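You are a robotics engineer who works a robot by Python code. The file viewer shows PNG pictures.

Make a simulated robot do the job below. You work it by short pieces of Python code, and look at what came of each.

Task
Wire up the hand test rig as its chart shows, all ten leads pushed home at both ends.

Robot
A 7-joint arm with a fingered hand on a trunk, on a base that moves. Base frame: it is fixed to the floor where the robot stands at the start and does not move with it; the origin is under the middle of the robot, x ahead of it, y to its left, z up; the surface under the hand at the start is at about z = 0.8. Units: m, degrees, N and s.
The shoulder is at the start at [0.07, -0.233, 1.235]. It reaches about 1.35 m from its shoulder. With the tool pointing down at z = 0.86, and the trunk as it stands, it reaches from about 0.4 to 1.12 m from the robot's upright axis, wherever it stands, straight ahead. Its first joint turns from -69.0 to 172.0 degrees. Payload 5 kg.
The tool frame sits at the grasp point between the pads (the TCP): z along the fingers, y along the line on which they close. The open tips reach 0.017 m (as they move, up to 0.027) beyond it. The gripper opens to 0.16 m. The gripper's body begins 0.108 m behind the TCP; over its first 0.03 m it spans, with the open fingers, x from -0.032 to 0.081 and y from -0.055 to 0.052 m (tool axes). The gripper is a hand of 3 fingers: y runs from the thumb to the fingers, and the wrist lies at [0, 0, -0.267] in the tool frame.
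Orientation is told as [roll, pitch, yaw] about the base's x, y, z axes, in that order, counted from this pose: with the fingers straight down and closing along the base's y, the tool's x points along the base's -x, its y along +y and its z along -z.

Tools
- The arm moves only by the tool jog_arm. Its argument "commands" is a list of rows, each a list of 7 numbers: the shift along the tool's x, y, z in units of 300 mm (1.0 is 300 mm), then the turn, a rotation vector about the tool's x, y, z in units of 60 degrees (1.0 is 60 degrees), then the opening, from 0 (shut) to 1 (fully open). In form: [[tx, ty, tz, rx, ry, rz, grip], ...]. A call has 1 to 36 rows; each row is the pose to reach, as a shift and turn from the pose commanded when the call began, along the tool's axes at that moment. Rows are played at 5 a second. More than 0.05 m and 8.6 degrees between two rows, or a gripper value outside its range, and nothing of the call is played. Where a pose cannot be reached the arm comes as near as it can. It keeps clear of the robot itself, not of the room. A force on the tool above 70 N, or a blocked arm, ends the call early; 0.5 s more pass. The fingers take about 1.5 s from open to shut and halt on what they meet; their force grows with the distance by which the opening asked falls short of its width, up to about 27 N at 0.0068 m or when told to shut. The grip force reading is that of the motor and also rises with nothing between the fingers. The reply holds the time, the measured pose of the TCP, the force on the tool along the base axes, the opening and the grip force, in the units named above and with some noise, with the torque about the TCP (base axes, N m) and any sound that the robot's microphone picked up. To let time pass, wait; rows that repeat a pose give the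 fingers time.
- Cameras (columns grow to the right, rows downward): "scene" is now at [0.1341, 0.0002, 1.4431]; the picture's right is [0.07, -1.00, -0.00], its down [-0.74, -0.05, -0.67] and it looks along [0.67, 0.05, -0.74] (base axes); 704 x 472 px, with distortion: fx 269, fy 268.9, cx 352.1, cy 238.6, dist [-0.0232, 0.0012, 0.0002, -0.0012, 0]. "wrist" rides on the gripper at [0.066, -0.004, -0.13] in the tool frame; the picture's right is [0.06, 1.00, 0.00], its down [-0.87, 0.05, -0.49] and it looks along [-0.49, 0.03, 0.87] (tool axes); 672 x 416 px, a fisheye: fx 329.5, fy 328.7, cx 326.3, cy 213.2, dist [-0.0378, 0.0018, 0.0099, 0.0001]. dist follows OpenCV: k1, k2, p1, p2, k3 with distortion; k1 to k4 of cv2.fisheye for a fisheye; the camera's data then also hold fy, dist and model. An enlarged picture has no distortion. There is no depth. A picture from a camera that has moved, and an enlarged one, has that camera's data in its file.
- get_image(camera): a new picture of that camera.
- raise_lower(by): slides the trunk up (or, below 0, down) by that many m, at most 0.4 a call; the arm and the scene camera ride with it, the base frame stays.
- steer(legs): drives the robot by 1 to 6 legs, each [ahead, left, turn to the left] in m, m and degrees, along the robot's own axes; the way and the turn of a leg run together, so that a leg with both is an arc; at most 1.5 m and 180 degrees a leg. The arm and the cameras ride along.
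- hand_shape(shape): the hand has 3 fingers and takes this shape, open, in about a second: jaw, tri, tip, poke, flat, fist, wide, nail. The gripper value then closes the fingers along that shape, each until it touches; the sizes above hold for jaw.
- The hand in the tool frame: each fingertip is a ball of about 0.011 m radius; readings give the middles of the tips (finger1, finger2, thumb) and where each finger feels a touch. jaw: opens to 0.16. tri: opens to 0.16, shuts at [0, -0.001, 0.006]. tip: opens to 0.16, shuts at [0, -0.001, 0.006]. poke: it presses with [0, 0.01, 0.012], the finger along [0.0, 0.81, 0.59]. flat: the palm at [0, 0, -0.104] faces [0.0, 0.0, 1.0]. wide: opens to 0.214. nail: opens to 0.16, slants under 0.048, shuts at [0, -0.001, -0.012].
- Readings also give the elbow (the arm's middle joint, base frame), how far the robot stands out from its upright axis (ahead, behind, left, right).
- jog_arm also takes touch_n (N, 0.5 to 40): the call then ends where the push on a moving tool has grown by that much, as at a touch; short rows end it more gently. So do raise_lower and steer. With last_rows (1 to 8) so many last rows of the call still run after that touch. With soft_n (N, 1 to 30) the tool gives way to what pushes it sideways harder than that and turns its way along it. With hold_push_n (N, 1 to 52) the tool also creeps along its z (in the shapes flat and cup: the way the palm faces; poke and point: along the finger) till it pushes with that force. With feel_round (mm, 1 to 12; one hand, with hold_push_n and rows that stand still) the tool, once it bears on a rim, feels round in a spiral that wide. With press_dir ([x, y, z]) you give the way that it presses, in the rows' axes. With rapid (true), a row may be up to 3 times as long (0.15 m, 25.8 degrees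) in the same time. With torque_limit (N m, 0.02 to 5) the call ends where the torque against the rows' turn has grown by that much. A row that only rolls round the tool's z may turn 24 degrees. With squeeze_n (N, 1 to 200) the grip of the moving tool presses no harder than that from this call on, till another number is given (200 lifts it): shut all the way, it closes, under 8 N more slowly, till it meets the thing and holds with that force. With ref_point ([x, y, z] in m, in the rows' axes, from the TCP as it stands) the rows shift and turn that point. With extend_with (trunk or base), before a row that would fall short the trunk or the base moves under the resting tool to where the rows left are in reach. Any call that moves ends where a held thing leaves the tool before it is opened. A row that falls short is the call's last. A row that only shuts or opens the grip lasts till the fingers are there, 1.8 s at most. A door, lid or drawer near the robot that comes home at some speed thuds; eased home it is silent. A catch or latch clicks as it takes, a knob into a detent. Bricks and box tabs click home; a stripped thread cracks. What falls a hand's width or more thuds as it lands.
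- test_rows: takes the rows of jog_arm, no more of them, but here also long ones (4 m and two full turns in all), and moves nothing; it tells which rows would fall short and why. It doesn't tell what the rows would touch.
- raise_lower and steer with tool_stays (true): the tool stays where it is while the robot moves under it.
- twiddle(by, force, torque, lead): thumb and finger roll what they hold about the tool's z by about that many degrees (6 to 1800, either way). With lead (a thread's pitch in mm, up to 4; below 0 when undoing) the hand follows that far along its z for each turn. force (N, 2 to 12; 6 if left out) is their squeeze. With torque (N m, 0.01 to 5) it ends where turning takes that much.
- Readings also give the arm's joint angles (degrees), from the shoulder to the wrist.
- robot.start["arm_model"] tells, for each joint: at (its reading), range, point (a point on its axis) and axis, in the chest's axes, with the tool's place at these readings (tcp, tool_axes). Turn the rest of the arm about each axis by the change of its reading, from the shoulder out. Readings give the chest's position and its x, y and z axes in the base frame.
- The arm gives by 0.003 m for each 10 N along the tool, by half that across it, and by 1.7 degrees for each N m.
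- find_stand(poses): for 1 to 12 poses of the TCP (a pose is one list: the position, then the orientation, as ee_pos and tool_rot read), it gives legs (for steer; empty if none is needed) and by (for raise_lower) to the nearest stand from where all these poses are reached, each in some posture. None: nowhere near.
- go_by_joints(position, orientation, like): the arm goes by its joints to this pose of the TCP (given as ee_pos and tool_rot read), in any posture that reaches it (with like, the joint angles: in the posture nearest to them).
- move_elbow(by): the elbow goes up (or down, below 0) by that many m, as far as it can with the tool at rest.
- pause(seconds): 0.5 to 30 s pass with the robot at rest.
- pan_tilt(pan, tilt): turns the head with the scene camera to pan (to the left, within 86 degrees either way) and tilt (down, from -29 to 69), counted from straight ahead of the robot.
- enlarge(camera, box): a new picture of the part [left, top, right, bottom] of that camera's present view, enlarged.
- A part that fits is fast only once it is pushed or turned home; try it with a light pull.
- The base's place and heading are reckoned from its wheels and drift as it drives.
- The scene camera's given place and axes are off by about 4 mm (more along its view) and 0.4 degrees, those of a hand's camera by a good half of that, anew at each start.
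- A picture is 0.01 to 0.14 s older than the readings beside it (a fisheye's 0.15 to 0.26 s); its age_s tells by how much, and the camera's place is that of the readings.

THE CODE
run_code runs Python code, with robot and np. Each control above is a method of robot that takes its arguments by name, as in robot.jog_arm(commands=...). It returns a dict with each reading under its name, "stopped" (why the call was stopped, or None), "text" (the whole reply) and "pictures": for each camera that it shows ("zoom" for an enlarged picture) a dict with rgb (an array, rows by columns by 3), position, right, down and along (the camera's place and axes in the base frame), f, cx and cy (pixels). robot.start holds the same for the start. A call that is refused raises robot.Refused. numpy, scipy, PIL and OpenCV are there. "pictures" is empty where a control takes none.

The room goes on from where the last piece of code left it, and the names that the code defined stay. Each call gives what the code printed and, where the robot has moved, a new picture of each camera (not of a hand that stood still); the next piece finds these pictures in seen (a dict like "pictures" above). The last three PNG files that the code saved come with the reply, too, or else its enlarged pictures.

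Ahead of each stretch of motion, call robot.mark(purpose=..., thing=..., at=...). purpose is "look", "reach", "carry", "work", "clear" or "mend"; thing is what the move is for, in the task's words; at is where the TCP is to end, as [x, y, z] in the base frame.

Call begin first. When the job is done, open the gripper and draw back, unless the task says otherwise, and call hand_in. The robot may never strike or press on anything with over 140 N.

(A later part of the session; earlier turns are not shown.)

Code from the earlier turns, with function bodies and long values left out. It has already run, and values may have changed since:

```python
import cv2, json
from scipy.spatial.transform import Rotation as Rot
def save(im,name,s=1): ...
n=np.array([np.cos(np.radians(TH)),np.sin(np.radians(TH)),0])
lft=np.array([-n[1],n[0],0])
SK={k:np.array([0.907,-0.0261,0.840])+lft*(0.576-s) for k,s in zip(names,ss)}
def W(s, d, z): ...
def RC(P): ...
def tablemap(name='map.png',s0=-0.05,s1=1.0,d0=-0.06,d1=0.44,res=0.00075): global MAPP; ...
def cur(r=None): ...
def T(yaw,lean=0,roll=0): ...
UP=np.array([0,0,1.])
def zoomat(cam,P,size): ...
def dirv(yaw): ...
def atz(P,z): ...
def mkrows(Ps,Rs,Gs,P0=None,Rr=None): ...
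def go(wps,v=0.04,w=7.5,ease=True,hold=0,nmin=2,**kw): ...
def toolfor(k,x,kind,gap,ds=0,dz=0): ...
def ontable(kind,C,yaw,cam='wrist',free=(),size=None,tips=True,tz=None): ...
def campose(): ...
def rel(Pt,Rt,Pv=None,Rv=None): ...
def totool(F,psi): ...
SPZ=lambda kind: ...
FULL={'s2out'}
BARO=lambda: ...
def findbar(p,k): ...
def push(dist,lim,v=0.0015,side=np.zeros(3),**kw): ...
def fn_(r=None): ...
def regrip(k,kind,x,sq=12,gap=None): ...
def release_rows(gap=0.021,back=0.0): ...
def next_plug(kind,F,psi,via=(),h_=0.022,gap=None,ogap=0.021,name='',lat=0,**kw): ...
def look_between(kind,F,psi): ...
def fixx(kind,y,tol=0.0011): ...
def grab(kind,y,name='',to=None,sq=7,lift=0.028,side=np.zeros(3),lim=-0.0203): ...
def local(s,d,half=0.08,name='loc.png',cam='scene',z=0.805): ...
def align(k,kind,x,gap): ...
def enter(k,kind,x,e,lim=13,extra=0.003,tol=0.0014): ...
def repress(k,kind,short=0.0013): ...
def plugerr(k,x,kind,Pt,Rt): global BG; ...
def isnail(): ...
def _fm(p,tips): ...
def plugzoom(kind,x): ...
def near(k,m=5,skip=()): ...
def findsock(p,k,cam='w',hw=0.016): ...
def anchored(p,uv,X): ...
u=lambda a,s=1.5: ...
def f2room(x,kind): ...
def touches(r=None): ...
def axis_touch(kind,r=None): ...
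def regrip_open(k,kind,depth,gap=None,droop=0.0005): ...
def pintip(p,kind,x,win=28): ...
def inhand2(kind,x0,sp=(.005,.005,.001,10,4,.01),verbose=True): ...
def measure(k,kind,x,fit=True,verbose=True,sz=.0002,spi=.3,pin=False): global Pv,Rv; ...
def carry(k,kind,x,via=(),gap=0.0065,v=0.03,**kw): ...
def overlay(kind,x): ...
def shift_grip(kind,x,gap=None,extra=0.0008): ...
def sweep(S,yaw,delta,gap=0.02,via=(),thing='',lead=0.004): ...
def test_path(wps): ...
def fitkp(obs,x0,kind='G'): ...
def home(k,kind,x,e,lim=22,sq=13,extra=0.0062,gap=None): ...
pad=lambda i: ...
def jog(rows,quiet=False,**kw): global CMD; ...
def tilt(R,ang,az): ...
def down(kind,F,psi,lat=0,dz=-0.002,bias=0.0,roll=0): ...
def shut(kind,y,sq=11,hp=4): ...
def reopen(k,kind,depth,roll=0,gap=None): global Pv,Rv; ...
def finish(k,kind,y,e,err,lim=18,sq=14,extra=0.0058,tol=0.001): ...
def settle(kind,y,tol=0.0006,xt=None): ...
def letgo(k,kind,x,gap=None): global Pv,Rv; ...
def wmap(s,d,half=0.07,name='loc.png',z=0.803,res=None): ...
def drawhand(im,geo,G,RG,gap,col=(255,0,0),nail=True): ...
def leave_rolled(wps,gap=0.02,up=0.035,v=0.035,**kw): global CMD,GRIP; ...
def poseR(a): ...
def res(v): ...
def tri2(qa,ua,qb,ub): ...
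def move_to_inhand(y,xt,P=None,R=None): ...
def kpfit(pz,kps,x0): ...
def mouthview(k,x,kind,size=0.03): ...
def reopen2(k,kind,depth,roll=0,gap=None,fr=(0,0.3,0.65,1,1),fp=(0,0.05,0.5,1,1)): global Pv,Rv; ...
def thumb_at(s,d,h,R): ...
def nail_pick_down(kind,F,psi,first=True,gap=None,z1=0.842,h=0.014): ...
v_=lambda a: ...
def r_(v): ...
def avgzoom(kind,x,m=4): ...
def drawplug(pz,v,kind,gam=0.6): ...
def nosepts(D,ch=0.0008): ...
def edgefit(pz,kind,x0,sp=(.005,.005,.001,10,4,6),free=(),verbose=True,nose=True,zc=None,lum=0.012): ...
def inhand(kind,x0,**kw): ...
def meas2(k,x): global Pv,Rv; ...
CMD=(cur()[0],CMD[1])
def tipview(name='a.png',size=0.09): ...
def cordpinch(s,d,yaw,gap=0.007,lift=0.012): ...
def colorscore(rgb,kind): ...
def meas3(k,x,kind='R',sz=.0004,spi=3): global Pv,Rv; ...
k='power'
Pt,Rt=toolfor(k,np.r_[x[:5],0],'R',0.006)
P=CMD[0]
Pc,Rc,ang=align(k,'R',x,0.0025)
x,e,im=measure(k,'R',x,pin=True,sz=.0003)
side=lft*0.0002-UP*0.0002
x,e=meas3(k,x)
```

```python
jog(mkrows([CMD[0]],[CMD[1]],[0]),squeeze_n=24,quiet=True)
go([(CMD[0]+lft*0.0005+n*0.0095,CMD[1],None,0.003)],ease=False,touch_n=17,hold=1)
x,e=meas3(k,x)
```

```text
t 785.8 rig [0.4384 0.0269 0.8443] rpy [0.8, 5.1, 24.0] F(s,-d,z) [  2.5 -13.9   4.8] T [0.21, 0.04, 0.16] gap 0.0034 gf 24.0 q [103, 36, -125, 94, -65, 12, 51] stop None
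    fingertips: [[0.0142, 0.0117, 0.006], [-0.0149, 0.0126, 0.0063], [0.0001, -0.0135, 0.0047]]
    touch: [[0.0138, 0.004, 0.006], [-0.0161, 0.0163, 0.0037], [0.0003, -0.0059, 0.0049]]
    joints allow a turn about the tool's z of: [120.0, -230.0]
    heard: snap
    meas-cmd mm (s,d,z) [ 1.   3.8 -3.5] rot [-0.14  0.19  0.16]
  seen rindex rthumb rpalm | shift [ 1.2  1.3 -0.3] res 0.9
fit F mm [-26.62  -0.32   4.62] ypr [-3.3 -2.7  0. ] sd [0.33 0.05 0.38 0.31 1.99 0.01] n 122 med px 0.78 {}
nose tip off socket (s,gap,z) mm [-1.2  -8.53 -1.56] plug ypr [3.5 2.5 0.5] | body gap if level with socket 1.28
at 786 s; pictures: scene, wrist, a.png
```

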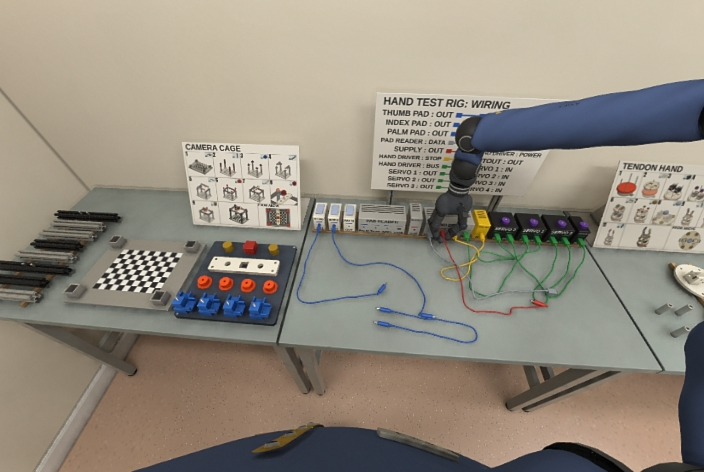

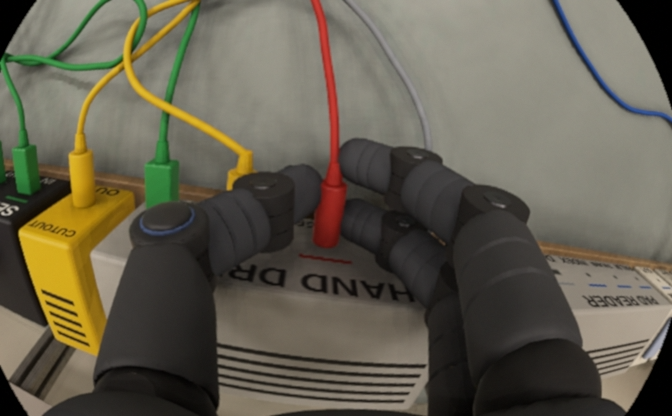

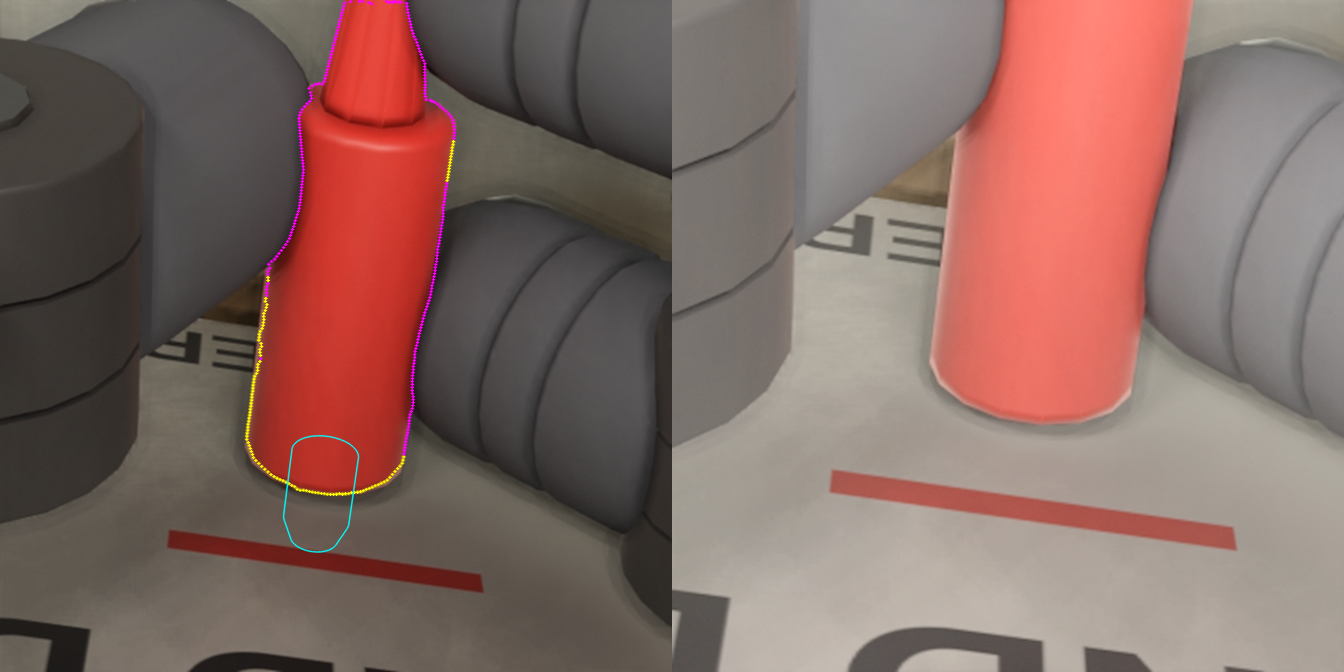

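```python
push(0.0022,6,v=0.002,hold=1,side=UP*0.0008)
x,e=meas3(k,x)
p=zoomat('wrist',SK[k]+UP*0.006,0.06);print(findbar(p,k)[:2])
```

```text
t 786.5 rig [0.4385 0.0265 0.8444] rpy [0.8, 5.2, 24.1] F(s,-d,z) [  0.6 -16.2   2.5] T [0.22, 0.09, 0.14] gap 0.0034 gf 23.7 q [103, 36, -125, 94, -65, 12, 51] stop None
    fingertips: [[0.0142, 0.0117, 0.006], [-0.0149, 0.0126, 0.0063], [0.0001, -0.0135, 0.0047]]
    touch: [[0.015, 0.0037, 0.0053], [-0.0151, 0.0141, 0.0042], [0.0003, -0.0056, 0.0048]]
    joints allow a turn about the tool's z of: [120.0, -230.0]
    meas-cmd mm (s,d,z) [ 1.1  5.6 -4.2] rot [-0.18  0.28  0.26]
  seen bar:power rindex bar:rindex rthumb rpalm | shift [ 1.5 -0.5  0.5] res 1.3
fit F mm [-26.3   -0.44   4.8 ] ypr [-3.3 -1.8  0. ] sd [0.32 0.05 0.38 0.29 1.86 0.01] n 116 med px 0.49 {}
nose tip off socket (s,gap,z) mm [-0.4  -9.5  -1.11] plug ypr [3.5 3.5 0.5] | body gap if level with socket -0.03
(array([355.935 , 366.0764]), 0.9085153341293335)
at 787 s; pictures: scene, wrist, a.png
```

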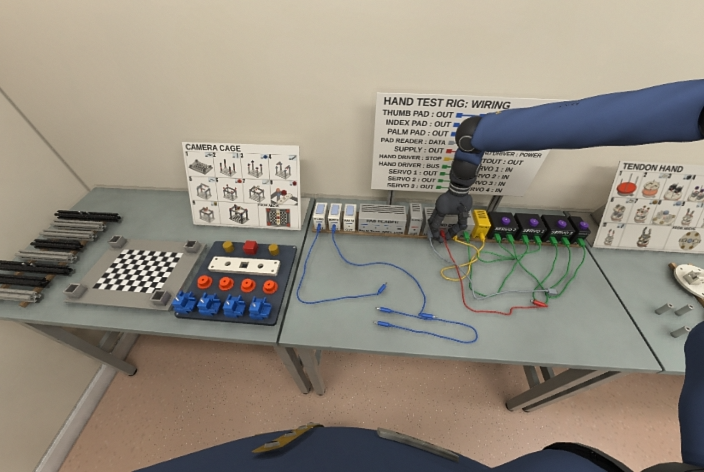

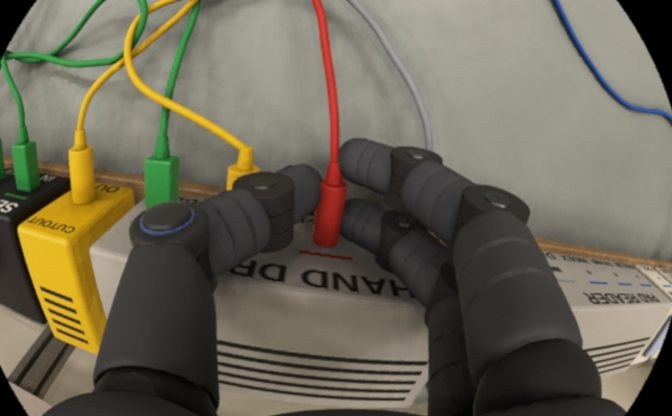

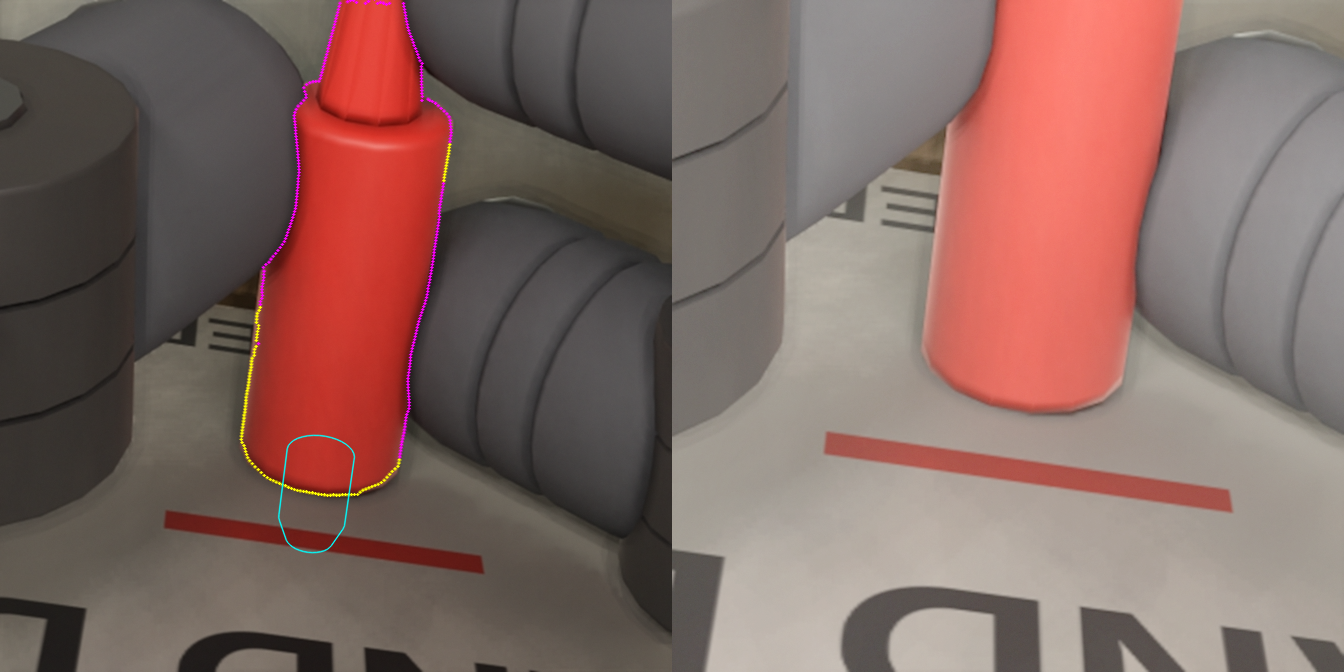

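```python
FULL.add('power') if isinstance(FULL,set) else FULL.append('power')
P,R=CMD;robot.mark(purpose='clear',thing='red plug seated in POWER',at=list(W(.45,.07,.895)))
g=0.0115/.16
Ps=[P-n*0.003+UP*0.0008-lft*0.0005,P-n*0.0045+UP*0.003-lft*0.001,P-n*0.005+UP*0.007-lft*0.001,P-n*0.0055+UP*0.013-lft*0.001,P-n*0.007+UP*0.021,P-n*0.012+UP*0.031,P-n*0.022+UP*0.040-lft*0.004,P-n*0.036+UP*0.046-lft*0.012]
jog(mkrows(Ps,[R]*6+[T(23,3),T(22,1)],[g]*8))
im=tablemap()
```

```text
t 788.7 rig [0.4476 0.058  0.8907] rpy [-0.1, -0.9, 21.9] F(s,-d,z) [ 0.2  0.4 -0.3] T [0.0, -0.01, -0.02] gap 0.0123 gf 0.1 q [107, 42, -124, 106, -65, 5, 58] stop None
    fingertips: [[0.0154, 0.0164, 0.0063], [-0.0155, 0.0163, 0.0059], [0.0007, -0.0179, 0.0044]]
    joints allow a turn about the tool's z of: [120.0, -230.0]
    meas-cmd mm (s,d,z) [-1.8  1.  -3.9] rot [-0.13  0.06 -0.1 ]
at 789 s; pictures: scene, wrist, map.png
```

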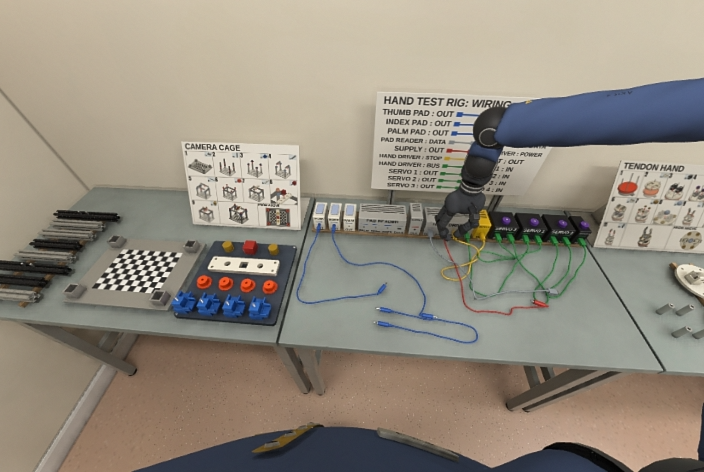

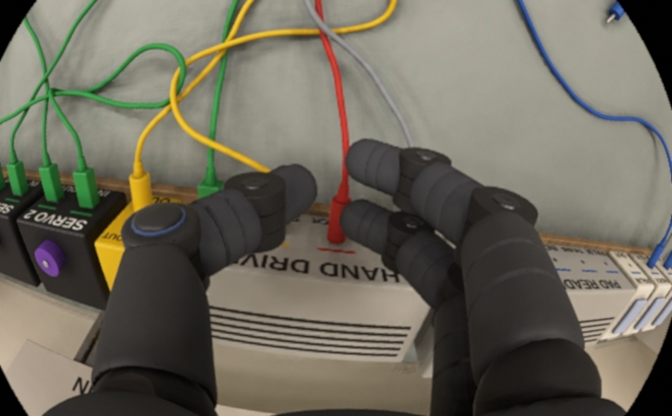

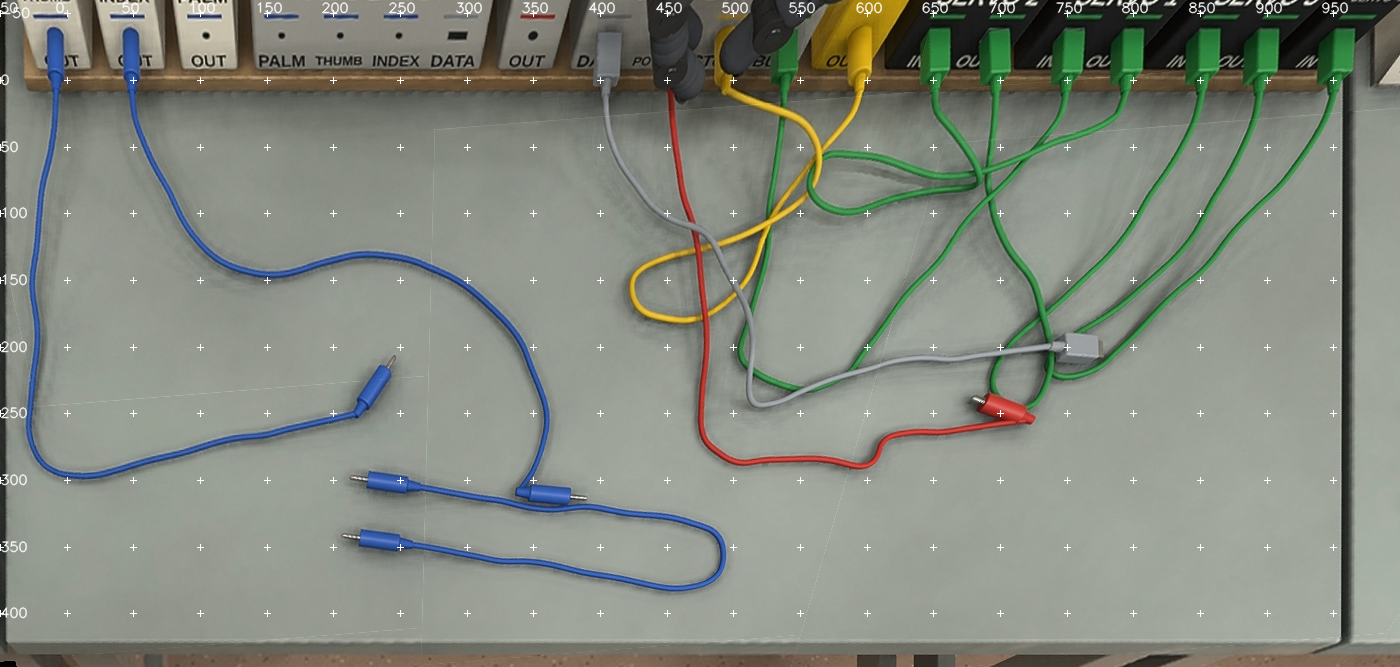

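```python
tgt=W(.640,.266,.842);robot.mark(purpose='reach',thing='red lead, to straighten its free plug',at=list(atz(tgt,.80)))
LAST=robot.hand_shape(shape='nail');GRIP=1.0
go([(W(.50,.14,.885),T(-5),0.07),(W(.60,.24,.86),T(-48),0.012),(tgt,T(-66),0.008)],v=0.09,hold=1)
im,geo=wmap(.655,.255,0.07);G,RG=campose();save(drawhand(im,geo,atz(G,.8),RG,0.007),'a.png');print(RC(G))
```

```text
t 793.1 rig [0.6396 0.2687 0.8403] rpy [0.0, -0.1, -66.1] F(s,-d,z) [-0.4  0.3  0. ] T [0.01, 0.0, -0.03] gap 0.0077 gf 0.1 q [107, 72, -127, 124, -70, -7, 133] stop None
    fingertips: [[0.0149, 0.0105, -0.0134], [-0.0161, 0.0109, -0.0135], [-0.0002, -0.0155, -0.0152]]
    joints allow a turn about the tool's z of: [40.0, -300.0]
    meas-cmd mm (s,d,z) [-0.4  2.7 -1.7] rot [-0.09 -0.04 -0.1 ]
[0.6392 0.2681 0.8407]
at 793 s; pictures: scene, wrist, a.png
```

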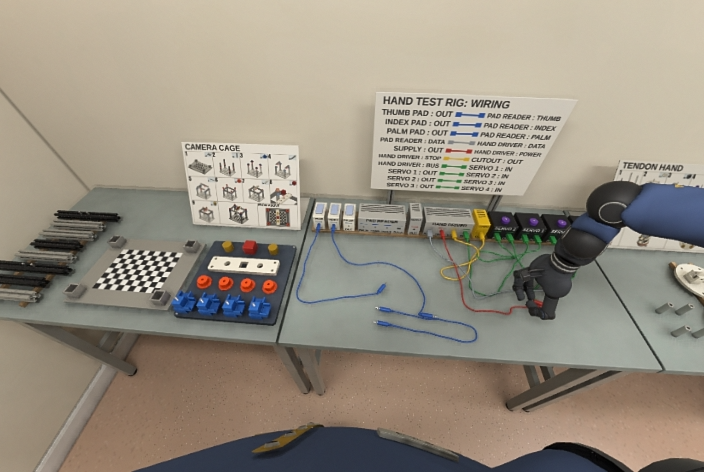

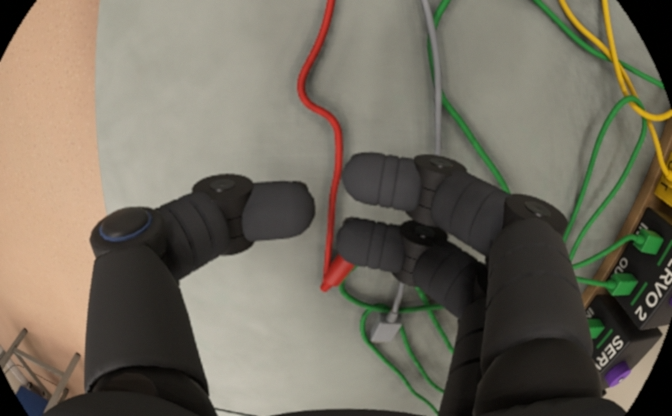

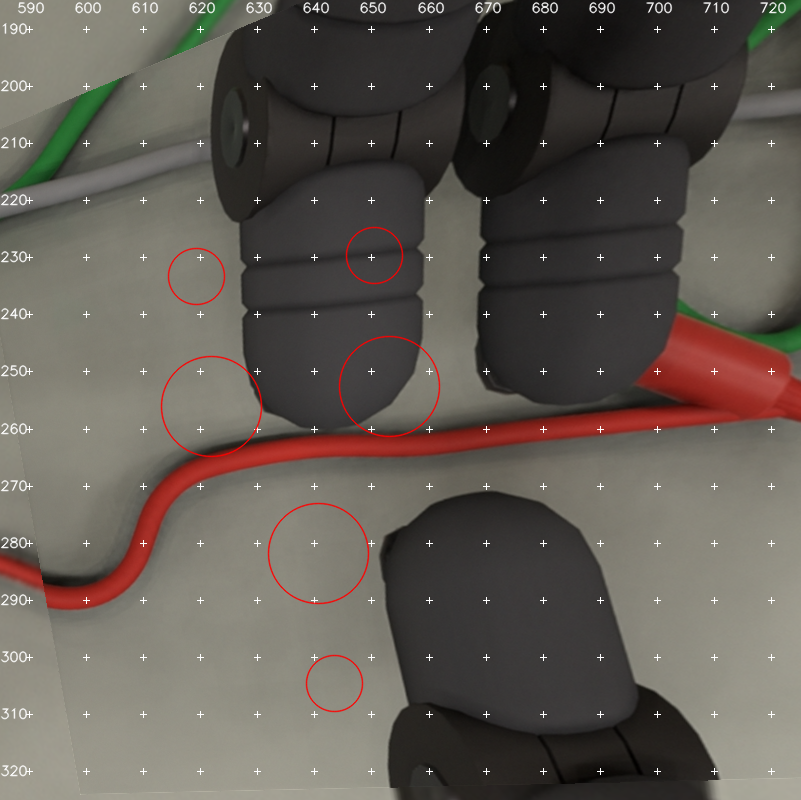

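```python
def straddle(s,d,yaw,gap=0.008):
    G=W(s,d,.7985);RG=T(yaw);Pc,Rc=rel(G+RG@np.array([0,0.001,0]),RG)
    go([(Pc+UP*0.02,Rc,gap,0.03),(Pc+UP*0.008,Rc,gap,0.012),(Pc-UP*0.003,Rc,gap,0.005)],ease=False,touch_n=2,quiet=True);print('down',RC(cur()[0]),LAST['stopped'] is not None)
    return tipview(None)
a=straddle(.646,.2633,-68)
jog(mkrows([CMD[0]]*2,[CMD[1]]*2,[0,0]),squeeze_n=7,hold_push_n=2);b=tipview(None)
robot.mark(purpose='carry',thing='red lead, free plug drawn straight',at=list(W(.541,.305,.799)))
z=CMD[0][2]
go([(W(.625,.278,z),T(-66),None,0.02),(W(.585,.296,z),T(-62),None,0.025)],ease=False,hold_push_n=1.5,touch_n=4)
save(np.hstack([b,tipview(None,0.2)]),'a.png');save(local(.55,.27,.2,None),'b.png')
```

```text
down [0.6458 0.2632 0.7974] True
t 797.1 rig [0.6462 0.2614 0.7991] rpy [0.1, 0.1, -67.8] F(s,-d,z) [-0.4  0.4  2.4] T [-0.03, 0.01, -0.01] gap 0.0 gf 6.8 q [98, 72, -123, 120, -67, -10, 132] stop None
    mean force: [0.4, -0.18, 3.43]
    fingertips: [[0.015, 0.0064, -0.0119], [-0.0148, 0.0058, -0.0117], [0.0, -0.0097, -0.013]]
    touch: [[0.0152, 0.0061, -0.0007], [-0.0128, 0.0045, -0.0042], [-0.0005, -0.0081, -0.003]]
    joints allow a turn about the tool's z of: [40.0, -300.0]
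    meas-cmd mm (s,d,z) [0. 0. 0.] rot [0. 0. 0.]
t 800.9 rig [0.5847 0.2976 0.7999] rpy [0.1, -0.2, -62.3] F(s,-d,z) [-0.2  0.2  2.1] T [-0.01, 0.02, 0.01] gap 0.0 gf 7.0 q [96, 68, -122, 127, -68, -14, 136] stop None
    fingertips: [[0.015, 0.0064, -0.0119], [-0.0143, 0.005, -0.0125], [0.0, -0.0097, -0.013]]
    touch: [[0.0154, 0.0057, -0.0024], -, [-0.0001, -0.0086, -0.002]]
    joints allow a turn about the tool's z of: [30.0, -310.0]
    meas-cmd mm (s,d,z) [0. 0. 0.] rot [0. 0. 0.]
at 801 s; pictures: scene, wrist, a.png, b.png
```

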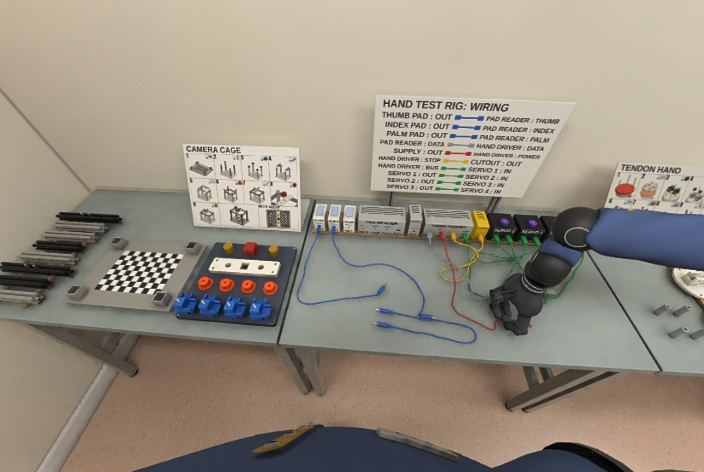

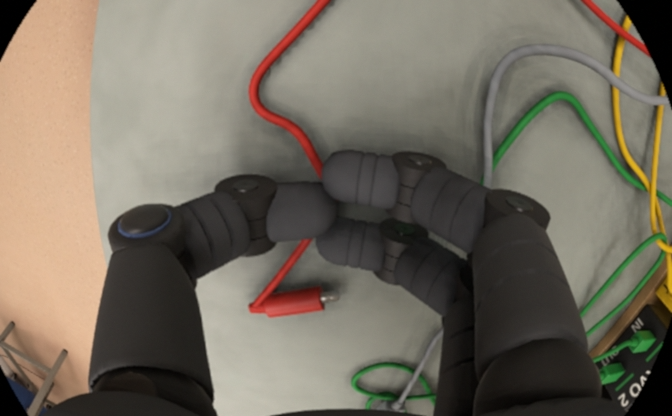

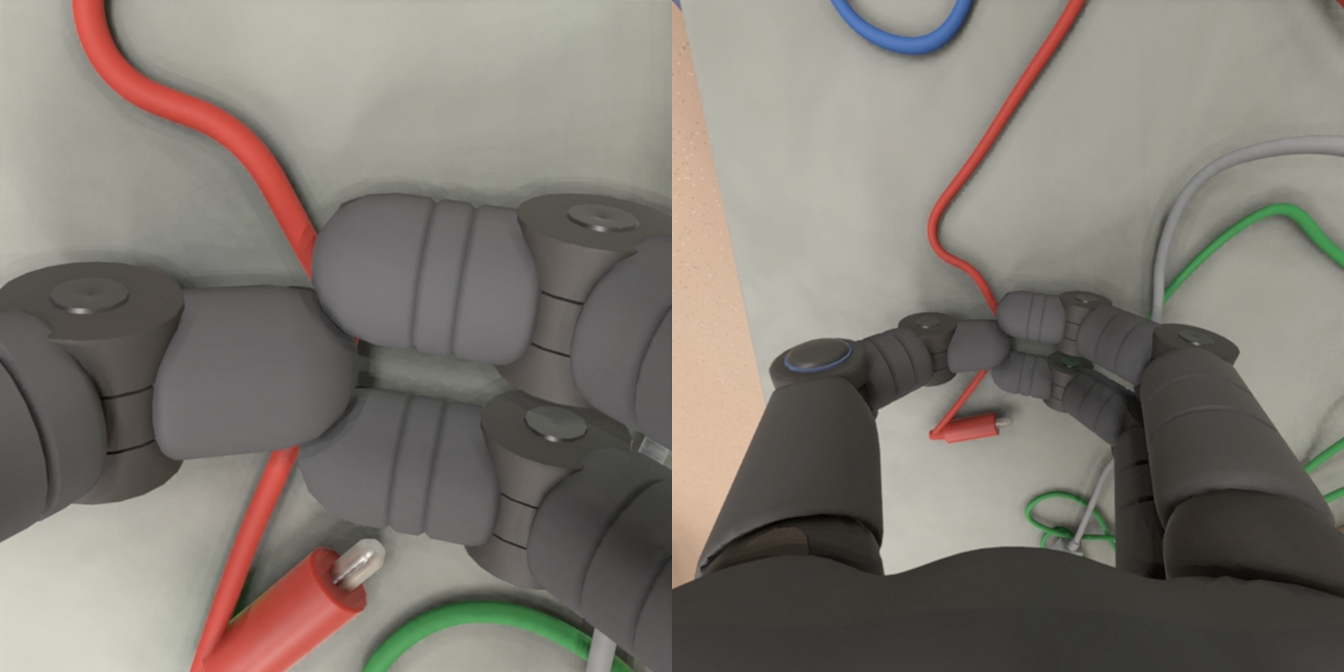

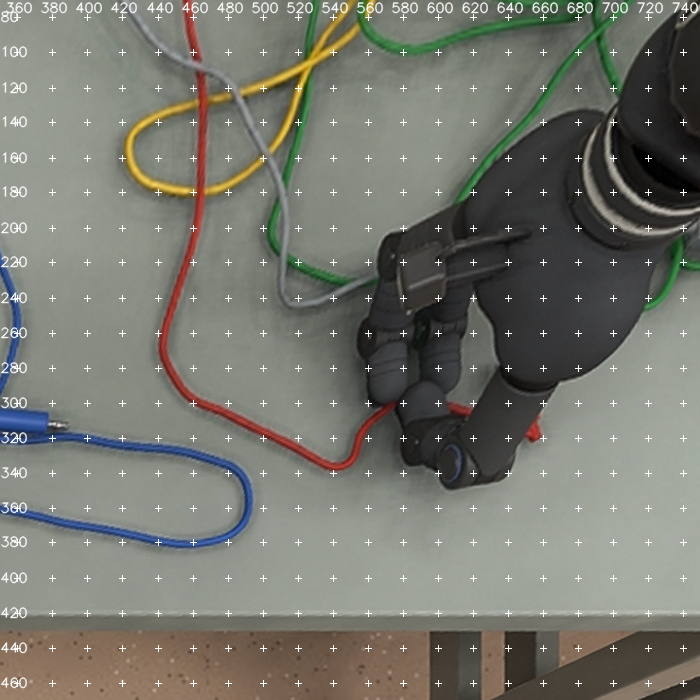

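```python
P,R=CMD;robot.mark(purpose='clear',thing='red lead',at=list(W(.62,.31,.845)))
jog(mkrows([P+UP*0.0005,P+UP*0.002],[R,R],[0.008/.16]*2),quiet=True)
go([(P+UP*0.018,R,0.010,0.03),(W(.61,.305,.843),T(-35),0.018,0.05)],ease=False,quiet=True)
robot.mark(purpose='reach',thing='red plug',at=list(W(.65,.31,.80)))
go([(W(.645,.325,.845),T(25),0.022)],v=0.05,ease=False,hold=1)
im,geo=wmap(.63,.30,0.07);save(im,'a.png')
```

```text
t 806.4 rig [0.645  0.325  0.8444] rpy [0.2, 0.2, 25.2] F(s,-d,z) [ 0.7 -0.6 -0.2] T [-0.03, 0.01, 0.0] gap 0.02 gf 0.0 q [97, 78, -117, 129, -73, -12, 41] stop None
    fingertips: [[0.015, 0.0213, -0.0121], [-0.0156, 0.0212, -0.0127], [0.0, -0.022, -0.0145]]
    joints allow a turn about the tool's z of: [130.0, -210.0]
    meas-cmd mm (s,d,z) [ 0.  -0.  -0.6] rot [0.1  0.27 0.2 ]
at 806 s; pictures: scene, wrist, a.png
```

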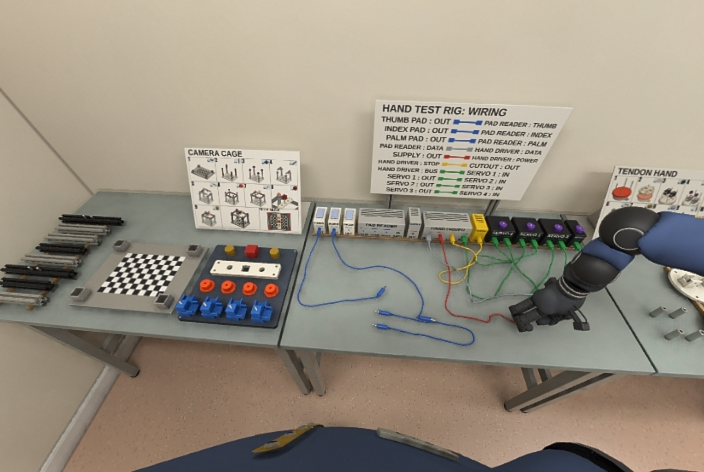

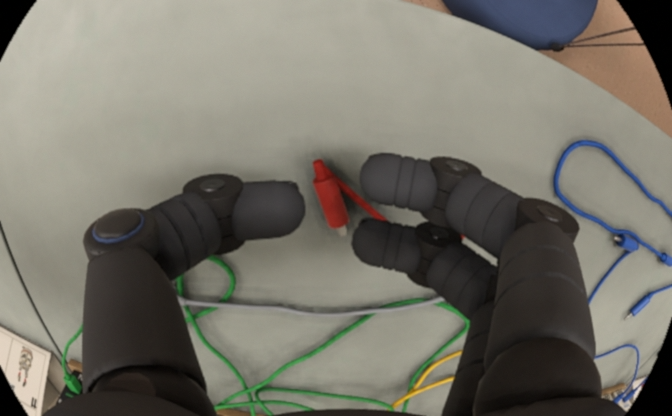

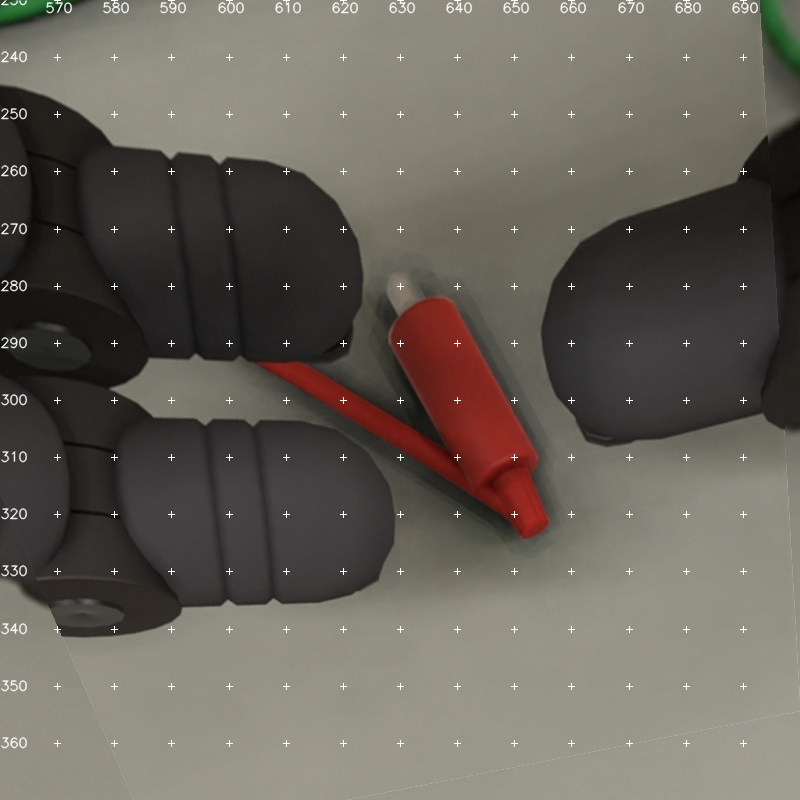

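```python
F,psi,im0=ontable('R',W(.641,.298,.807),46)
B=F-dirv(psi)*0.0417;print('boot end',RC(B))
def sweep_pose(B,ps,st=0.054,lat=-0.0012,z=0.8025,ahead=0):
    return atz(B+dirv(ps)*st+dirv(ps+90)*lat,z),T(ps+ahead)
G,RG=sweep_pose(B,psi,lat=0.002);Pc,Rc=rel(G,RG)
robot.mark(purpose='work',thing='red plug turned in line with its cord',at=list(sweep_pose(B,-60)[0]))
go([(Pc+UP*0.022,Rc,0.014,0.04),(Pc+UP*0.008,Rc,0.014,0.015),(Pc,Rc,0.014,0.006)],ease=False,touch_n=2)
save(np.hstack([cv2.resize(im0,(672,672)),tipview(None,0.14)]),'a.png')
```

```text
R wrist F rig [0.6343 0.2894 0.8075] yaw 46.4 []
boot end [0.6546 0.3258 0.8075]
t 810.1 rig [0.6243 0.2802 0.8021] rpy [0.1, 0.2, 46.3] F(s,-d,z) [-1.   0.6  0.7] T [0.0, 0.04, 0.02] gap 0.0149 gf 0.1 q [92, 71, -118, 122, -67, -14, 20] stop None
    fingertips: [[0.0157, 0.0166, -0.0119], [-0.015, 0.0183, -0.0119], [0.0006, -0.0192, -0.0129]]
    joints allow a turn about the tool's z of: [150.0, -190.0]
    meas-cmd mm (s,d,z) [-0.2 -1.5 -0.3] rot [-0.07  0.45  0.05]
at 810 s; pictures: scene, wrist, a.png
```

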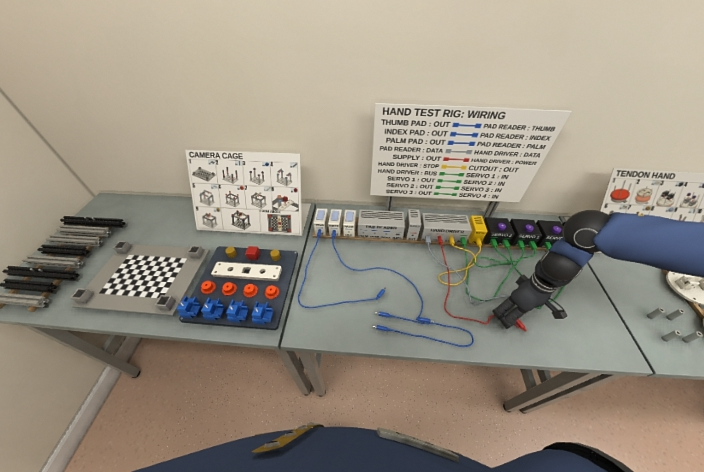

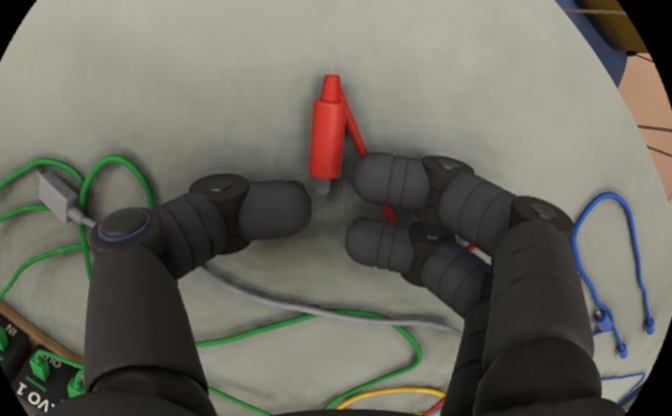

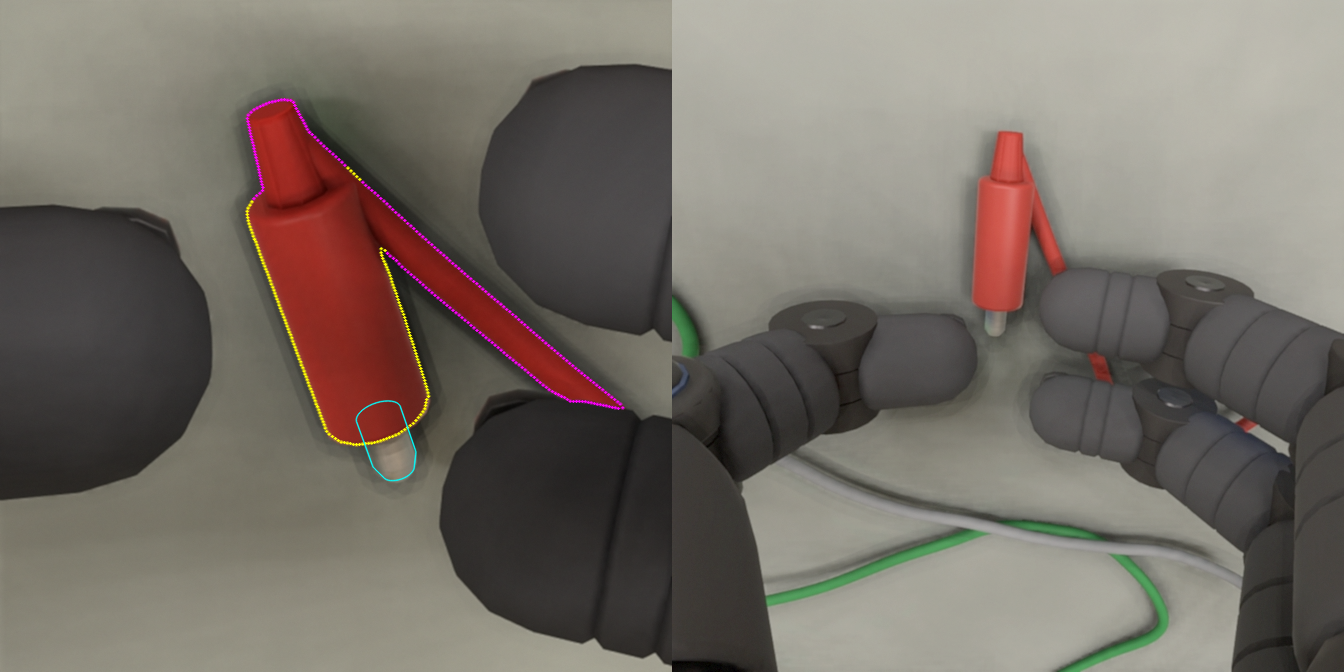

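```python
Pv0,Rv0=campose();C0=CMD
def sw(ps,**kw):
    G,RG=sweep_pose(B,ps,**kw);return (C0[0]+(G-Pv0),(RG@Rv0.T)@C0[1],None,0.03)
go([sw(psi-5,st=0.050,lat=0.0)]+[sw(psi-a,st=0.049) for a in (15,25,35,45)],ease=False,hold=1)
tipview('a.png',0.16);
```

```text
t 812.0 rig [0.6684 0.2789 0.8015] rpy [-0.2, 0.0, 1.3] F(s,-d,z) [-0.4 -0.2  1.2] T [0.0, 0.03, 0.02] gap 0.015 gf 0.1 q [87, 75, -113, 119, -68, -14, 58] stop None
    fingertips: [[0.0157, 0.0166, -0.0119], [-0.015, 0.0183, -0.0119], [0.0006, -0.0192, -0.0129]]
    joints allow a turn about the tool's z of: [110.0, -230.0]
    meas-cmd mm (s,d,z) [ 0.1 -1.6 -2.1] rot [0.01 0.3  0.01]
at 812 s; pictures: scene, wrist, a.png
```

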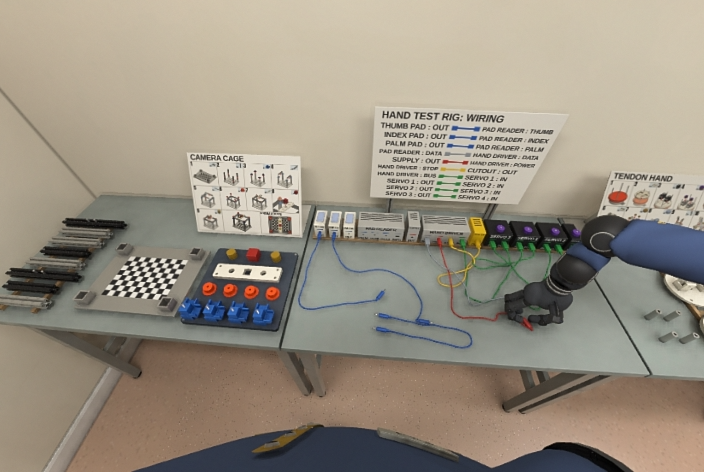

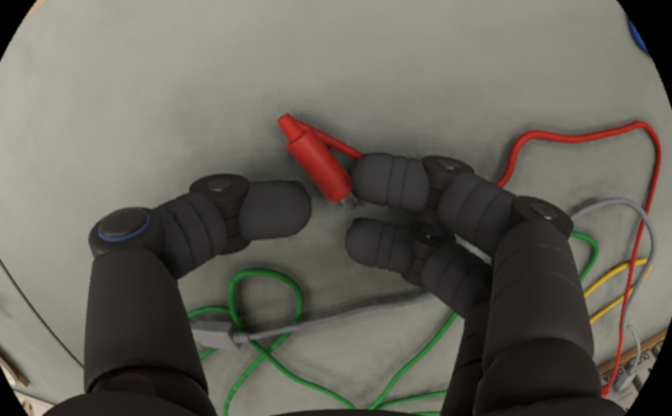

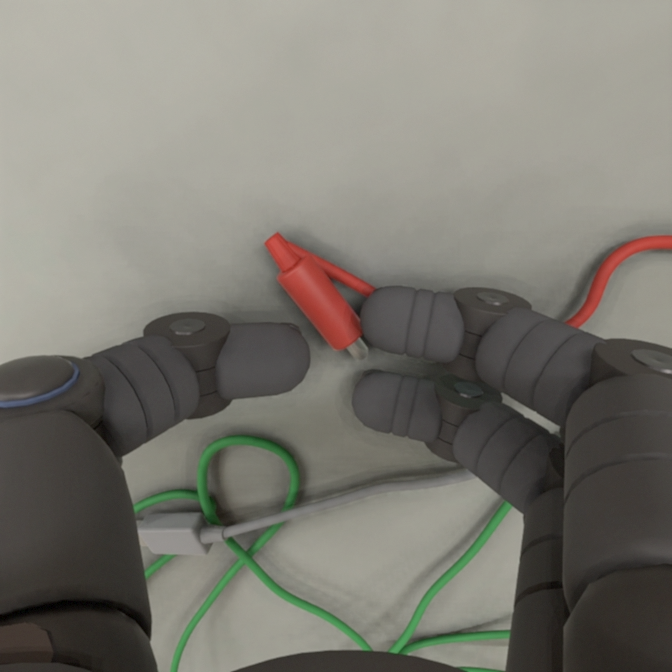

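```python
F,psi,im0=ontable('R',W(.665,.305,.807),35)
B=F-dirv(psi)*0.0417;print('boot end',RC(B));Pv0,Rv0=campose();C0=CMD;print(RC(Pv0),totool(F,psi))
im,geo=wmap(.65,.30,0.06);save(np.hstack([cv2.resize(im0,(700,700)),cv2.resize(im,(700,700))]),'a.png')
```

```text
R wrist F rig [0.6638 0.2814 0.8074] yaw 40.1 []
boot end [0.68   0.3199 0.8074]
[0.6699 0.2775 0.8014] [ 0.0054  0.0047 -0.0061 38.8546 -0.0316  0.2862]
at 812 s; pictures: a.png
```

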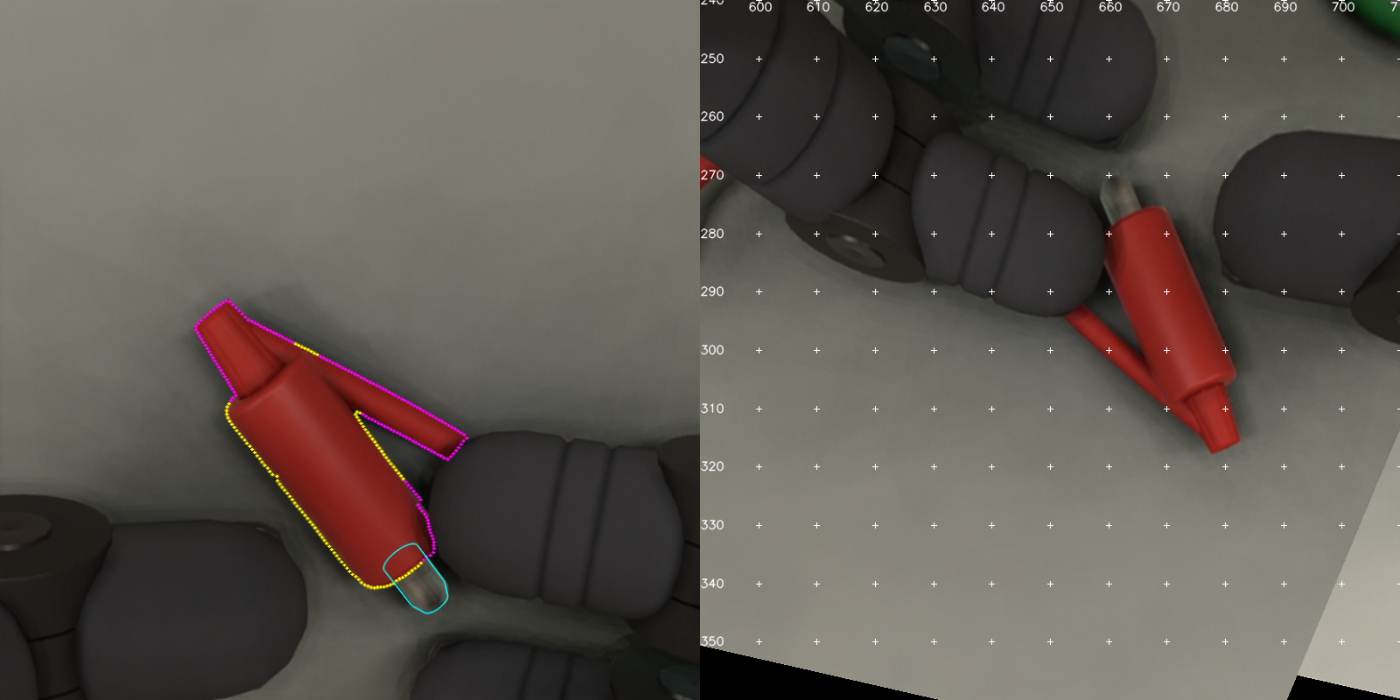

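```python
def arc(B,angs,dz=0,v=0.025,**kw):
    Pv0,Rv0=campose();C0=CMD;w=[]
    for a in angs:
        Q=Rot.from_euler('z',a,degrees=True).as_matrix();G=B+Q@(Pv0-B)+UP*dz;w.append((C0[0]+(G-Pv0),Q@C0[1],None,v))
    return go(w,ease=False,hold=1,**kw)
go([(CMD[0]+UP*0.0032,CMD[1],None,0.008)],ease=False,quiet=True)
arc(B,(-10,-20,-30))
im,geo=wmap(.68,.30,0.06);save(im,'a.png')
```

```text
t 814.4 rig [0.6906 0.2795 0.8054] rpy [-0.4, 0.0, -28.7] F(s,-d,z) [ 0.   0.4 -0.9] T [0.01, 0.0, 0.01] gap 0.0149 gf 0.0 q [85, 77, -110, 118, -69, -13, 85] stop None
    fingertips: [[0.0152, 0.0182, -0.0121], [-0.015, 0.0183, -0.0119], [0.0006, -0.0192, -0.0129]]
    joints allow a turn about the tool's z of: [80.0, -250.0]
    meas-cmd mm (s,d,z) [ 0.1 -1.3 -1.4] rot [-0.02  0.35  0.01]
at 814 s; pictures: scene, wrist, a.png
```

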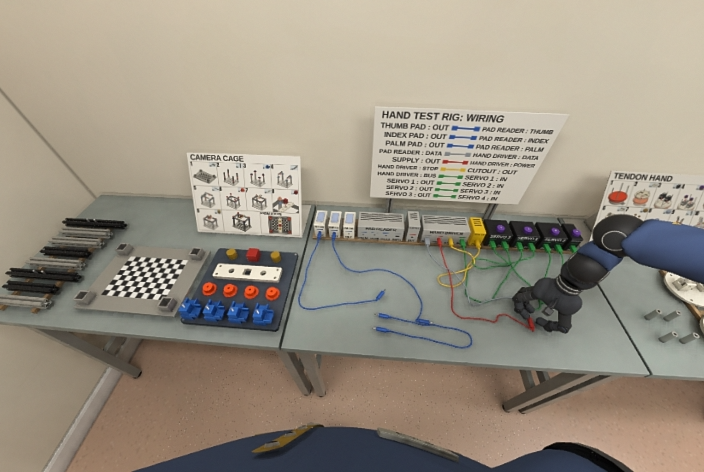

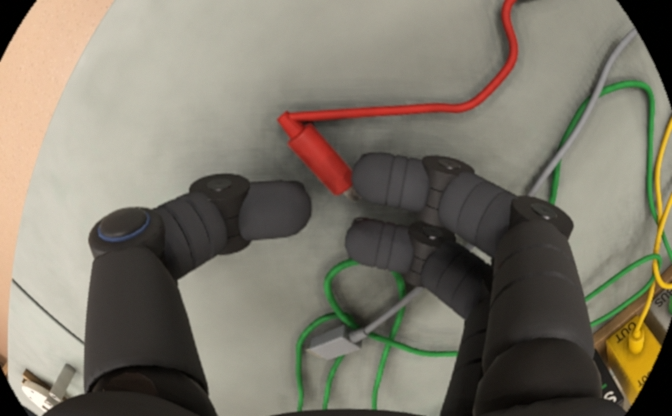

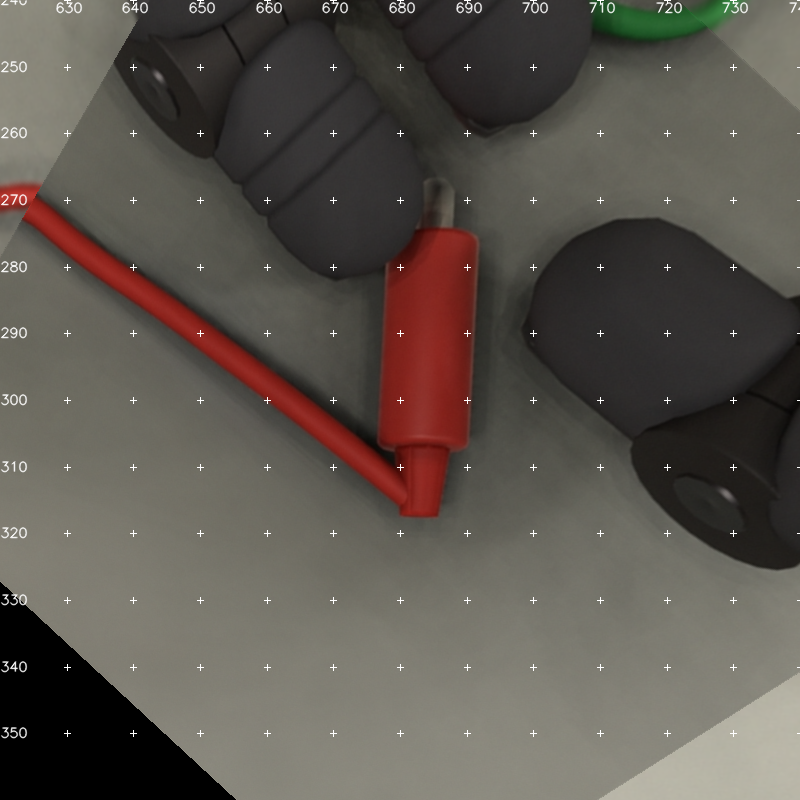

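```python
F,psi,im0=ontable('R',W(.684,.293,.807),14);B=F-dirv(psi)*0.0405
Pv0,Rv0=campose();C0=CMD;w=[];f1=np.array([.0152,.0182,0])
print('finger1 station,lat',(Pv0+Rv0@f1-B)@dirv(psi),(Pv0+Rv0@f1-B)@dirv(psi+90))
for u in np.linspace(0.1,1,9):
    ps=psi+(-70-psi)*u;RG=T(ps-42.5*(1-u)+3*u);G=atz(B+dirv(ps)*0.0365+dirv(ps+90)*0.0132-RG@f1,Pv0[2]);w.append((C0[0]+(G-Pv0),(RG@Rv0.T)@C0[1],None,0.035))
go(w,ease=False,hold=1)
im,geo=wmap(.69,.31,0.06);save(im,'a.png')
```

```text
R wrist F rig [0.6833 0.278  0.8074] yaw 14.7 []
finger1 station,lat 0.04228660472817579 0.014645414846419357
t 816.1 rig [0.7328 0.3213 0.8066] rpy [-0.2, -0.2, -66.9] F(s,-d,z) [-0.  0.  0.] T [0.01, 0.02, -0.02] gap 0.0149 gf 0.1 q [82, 84, -107, 120, -69, -13, 118] stop None
    fingertips: [[0.0152, 0.0182, -0.0121], [-0.015, 0.0183, -0.0119], [0.0006, -0.0192, -0.0129]]
    joints allow a turn about the tool's z of: [50.0, -290.0]
    meas-cmd mm (s,d,z) [ 0.4 -1.6 -0.2] rot [-0.09  0.42  0.16]
at 816 s; pictures: scene, wrist, a.png
```

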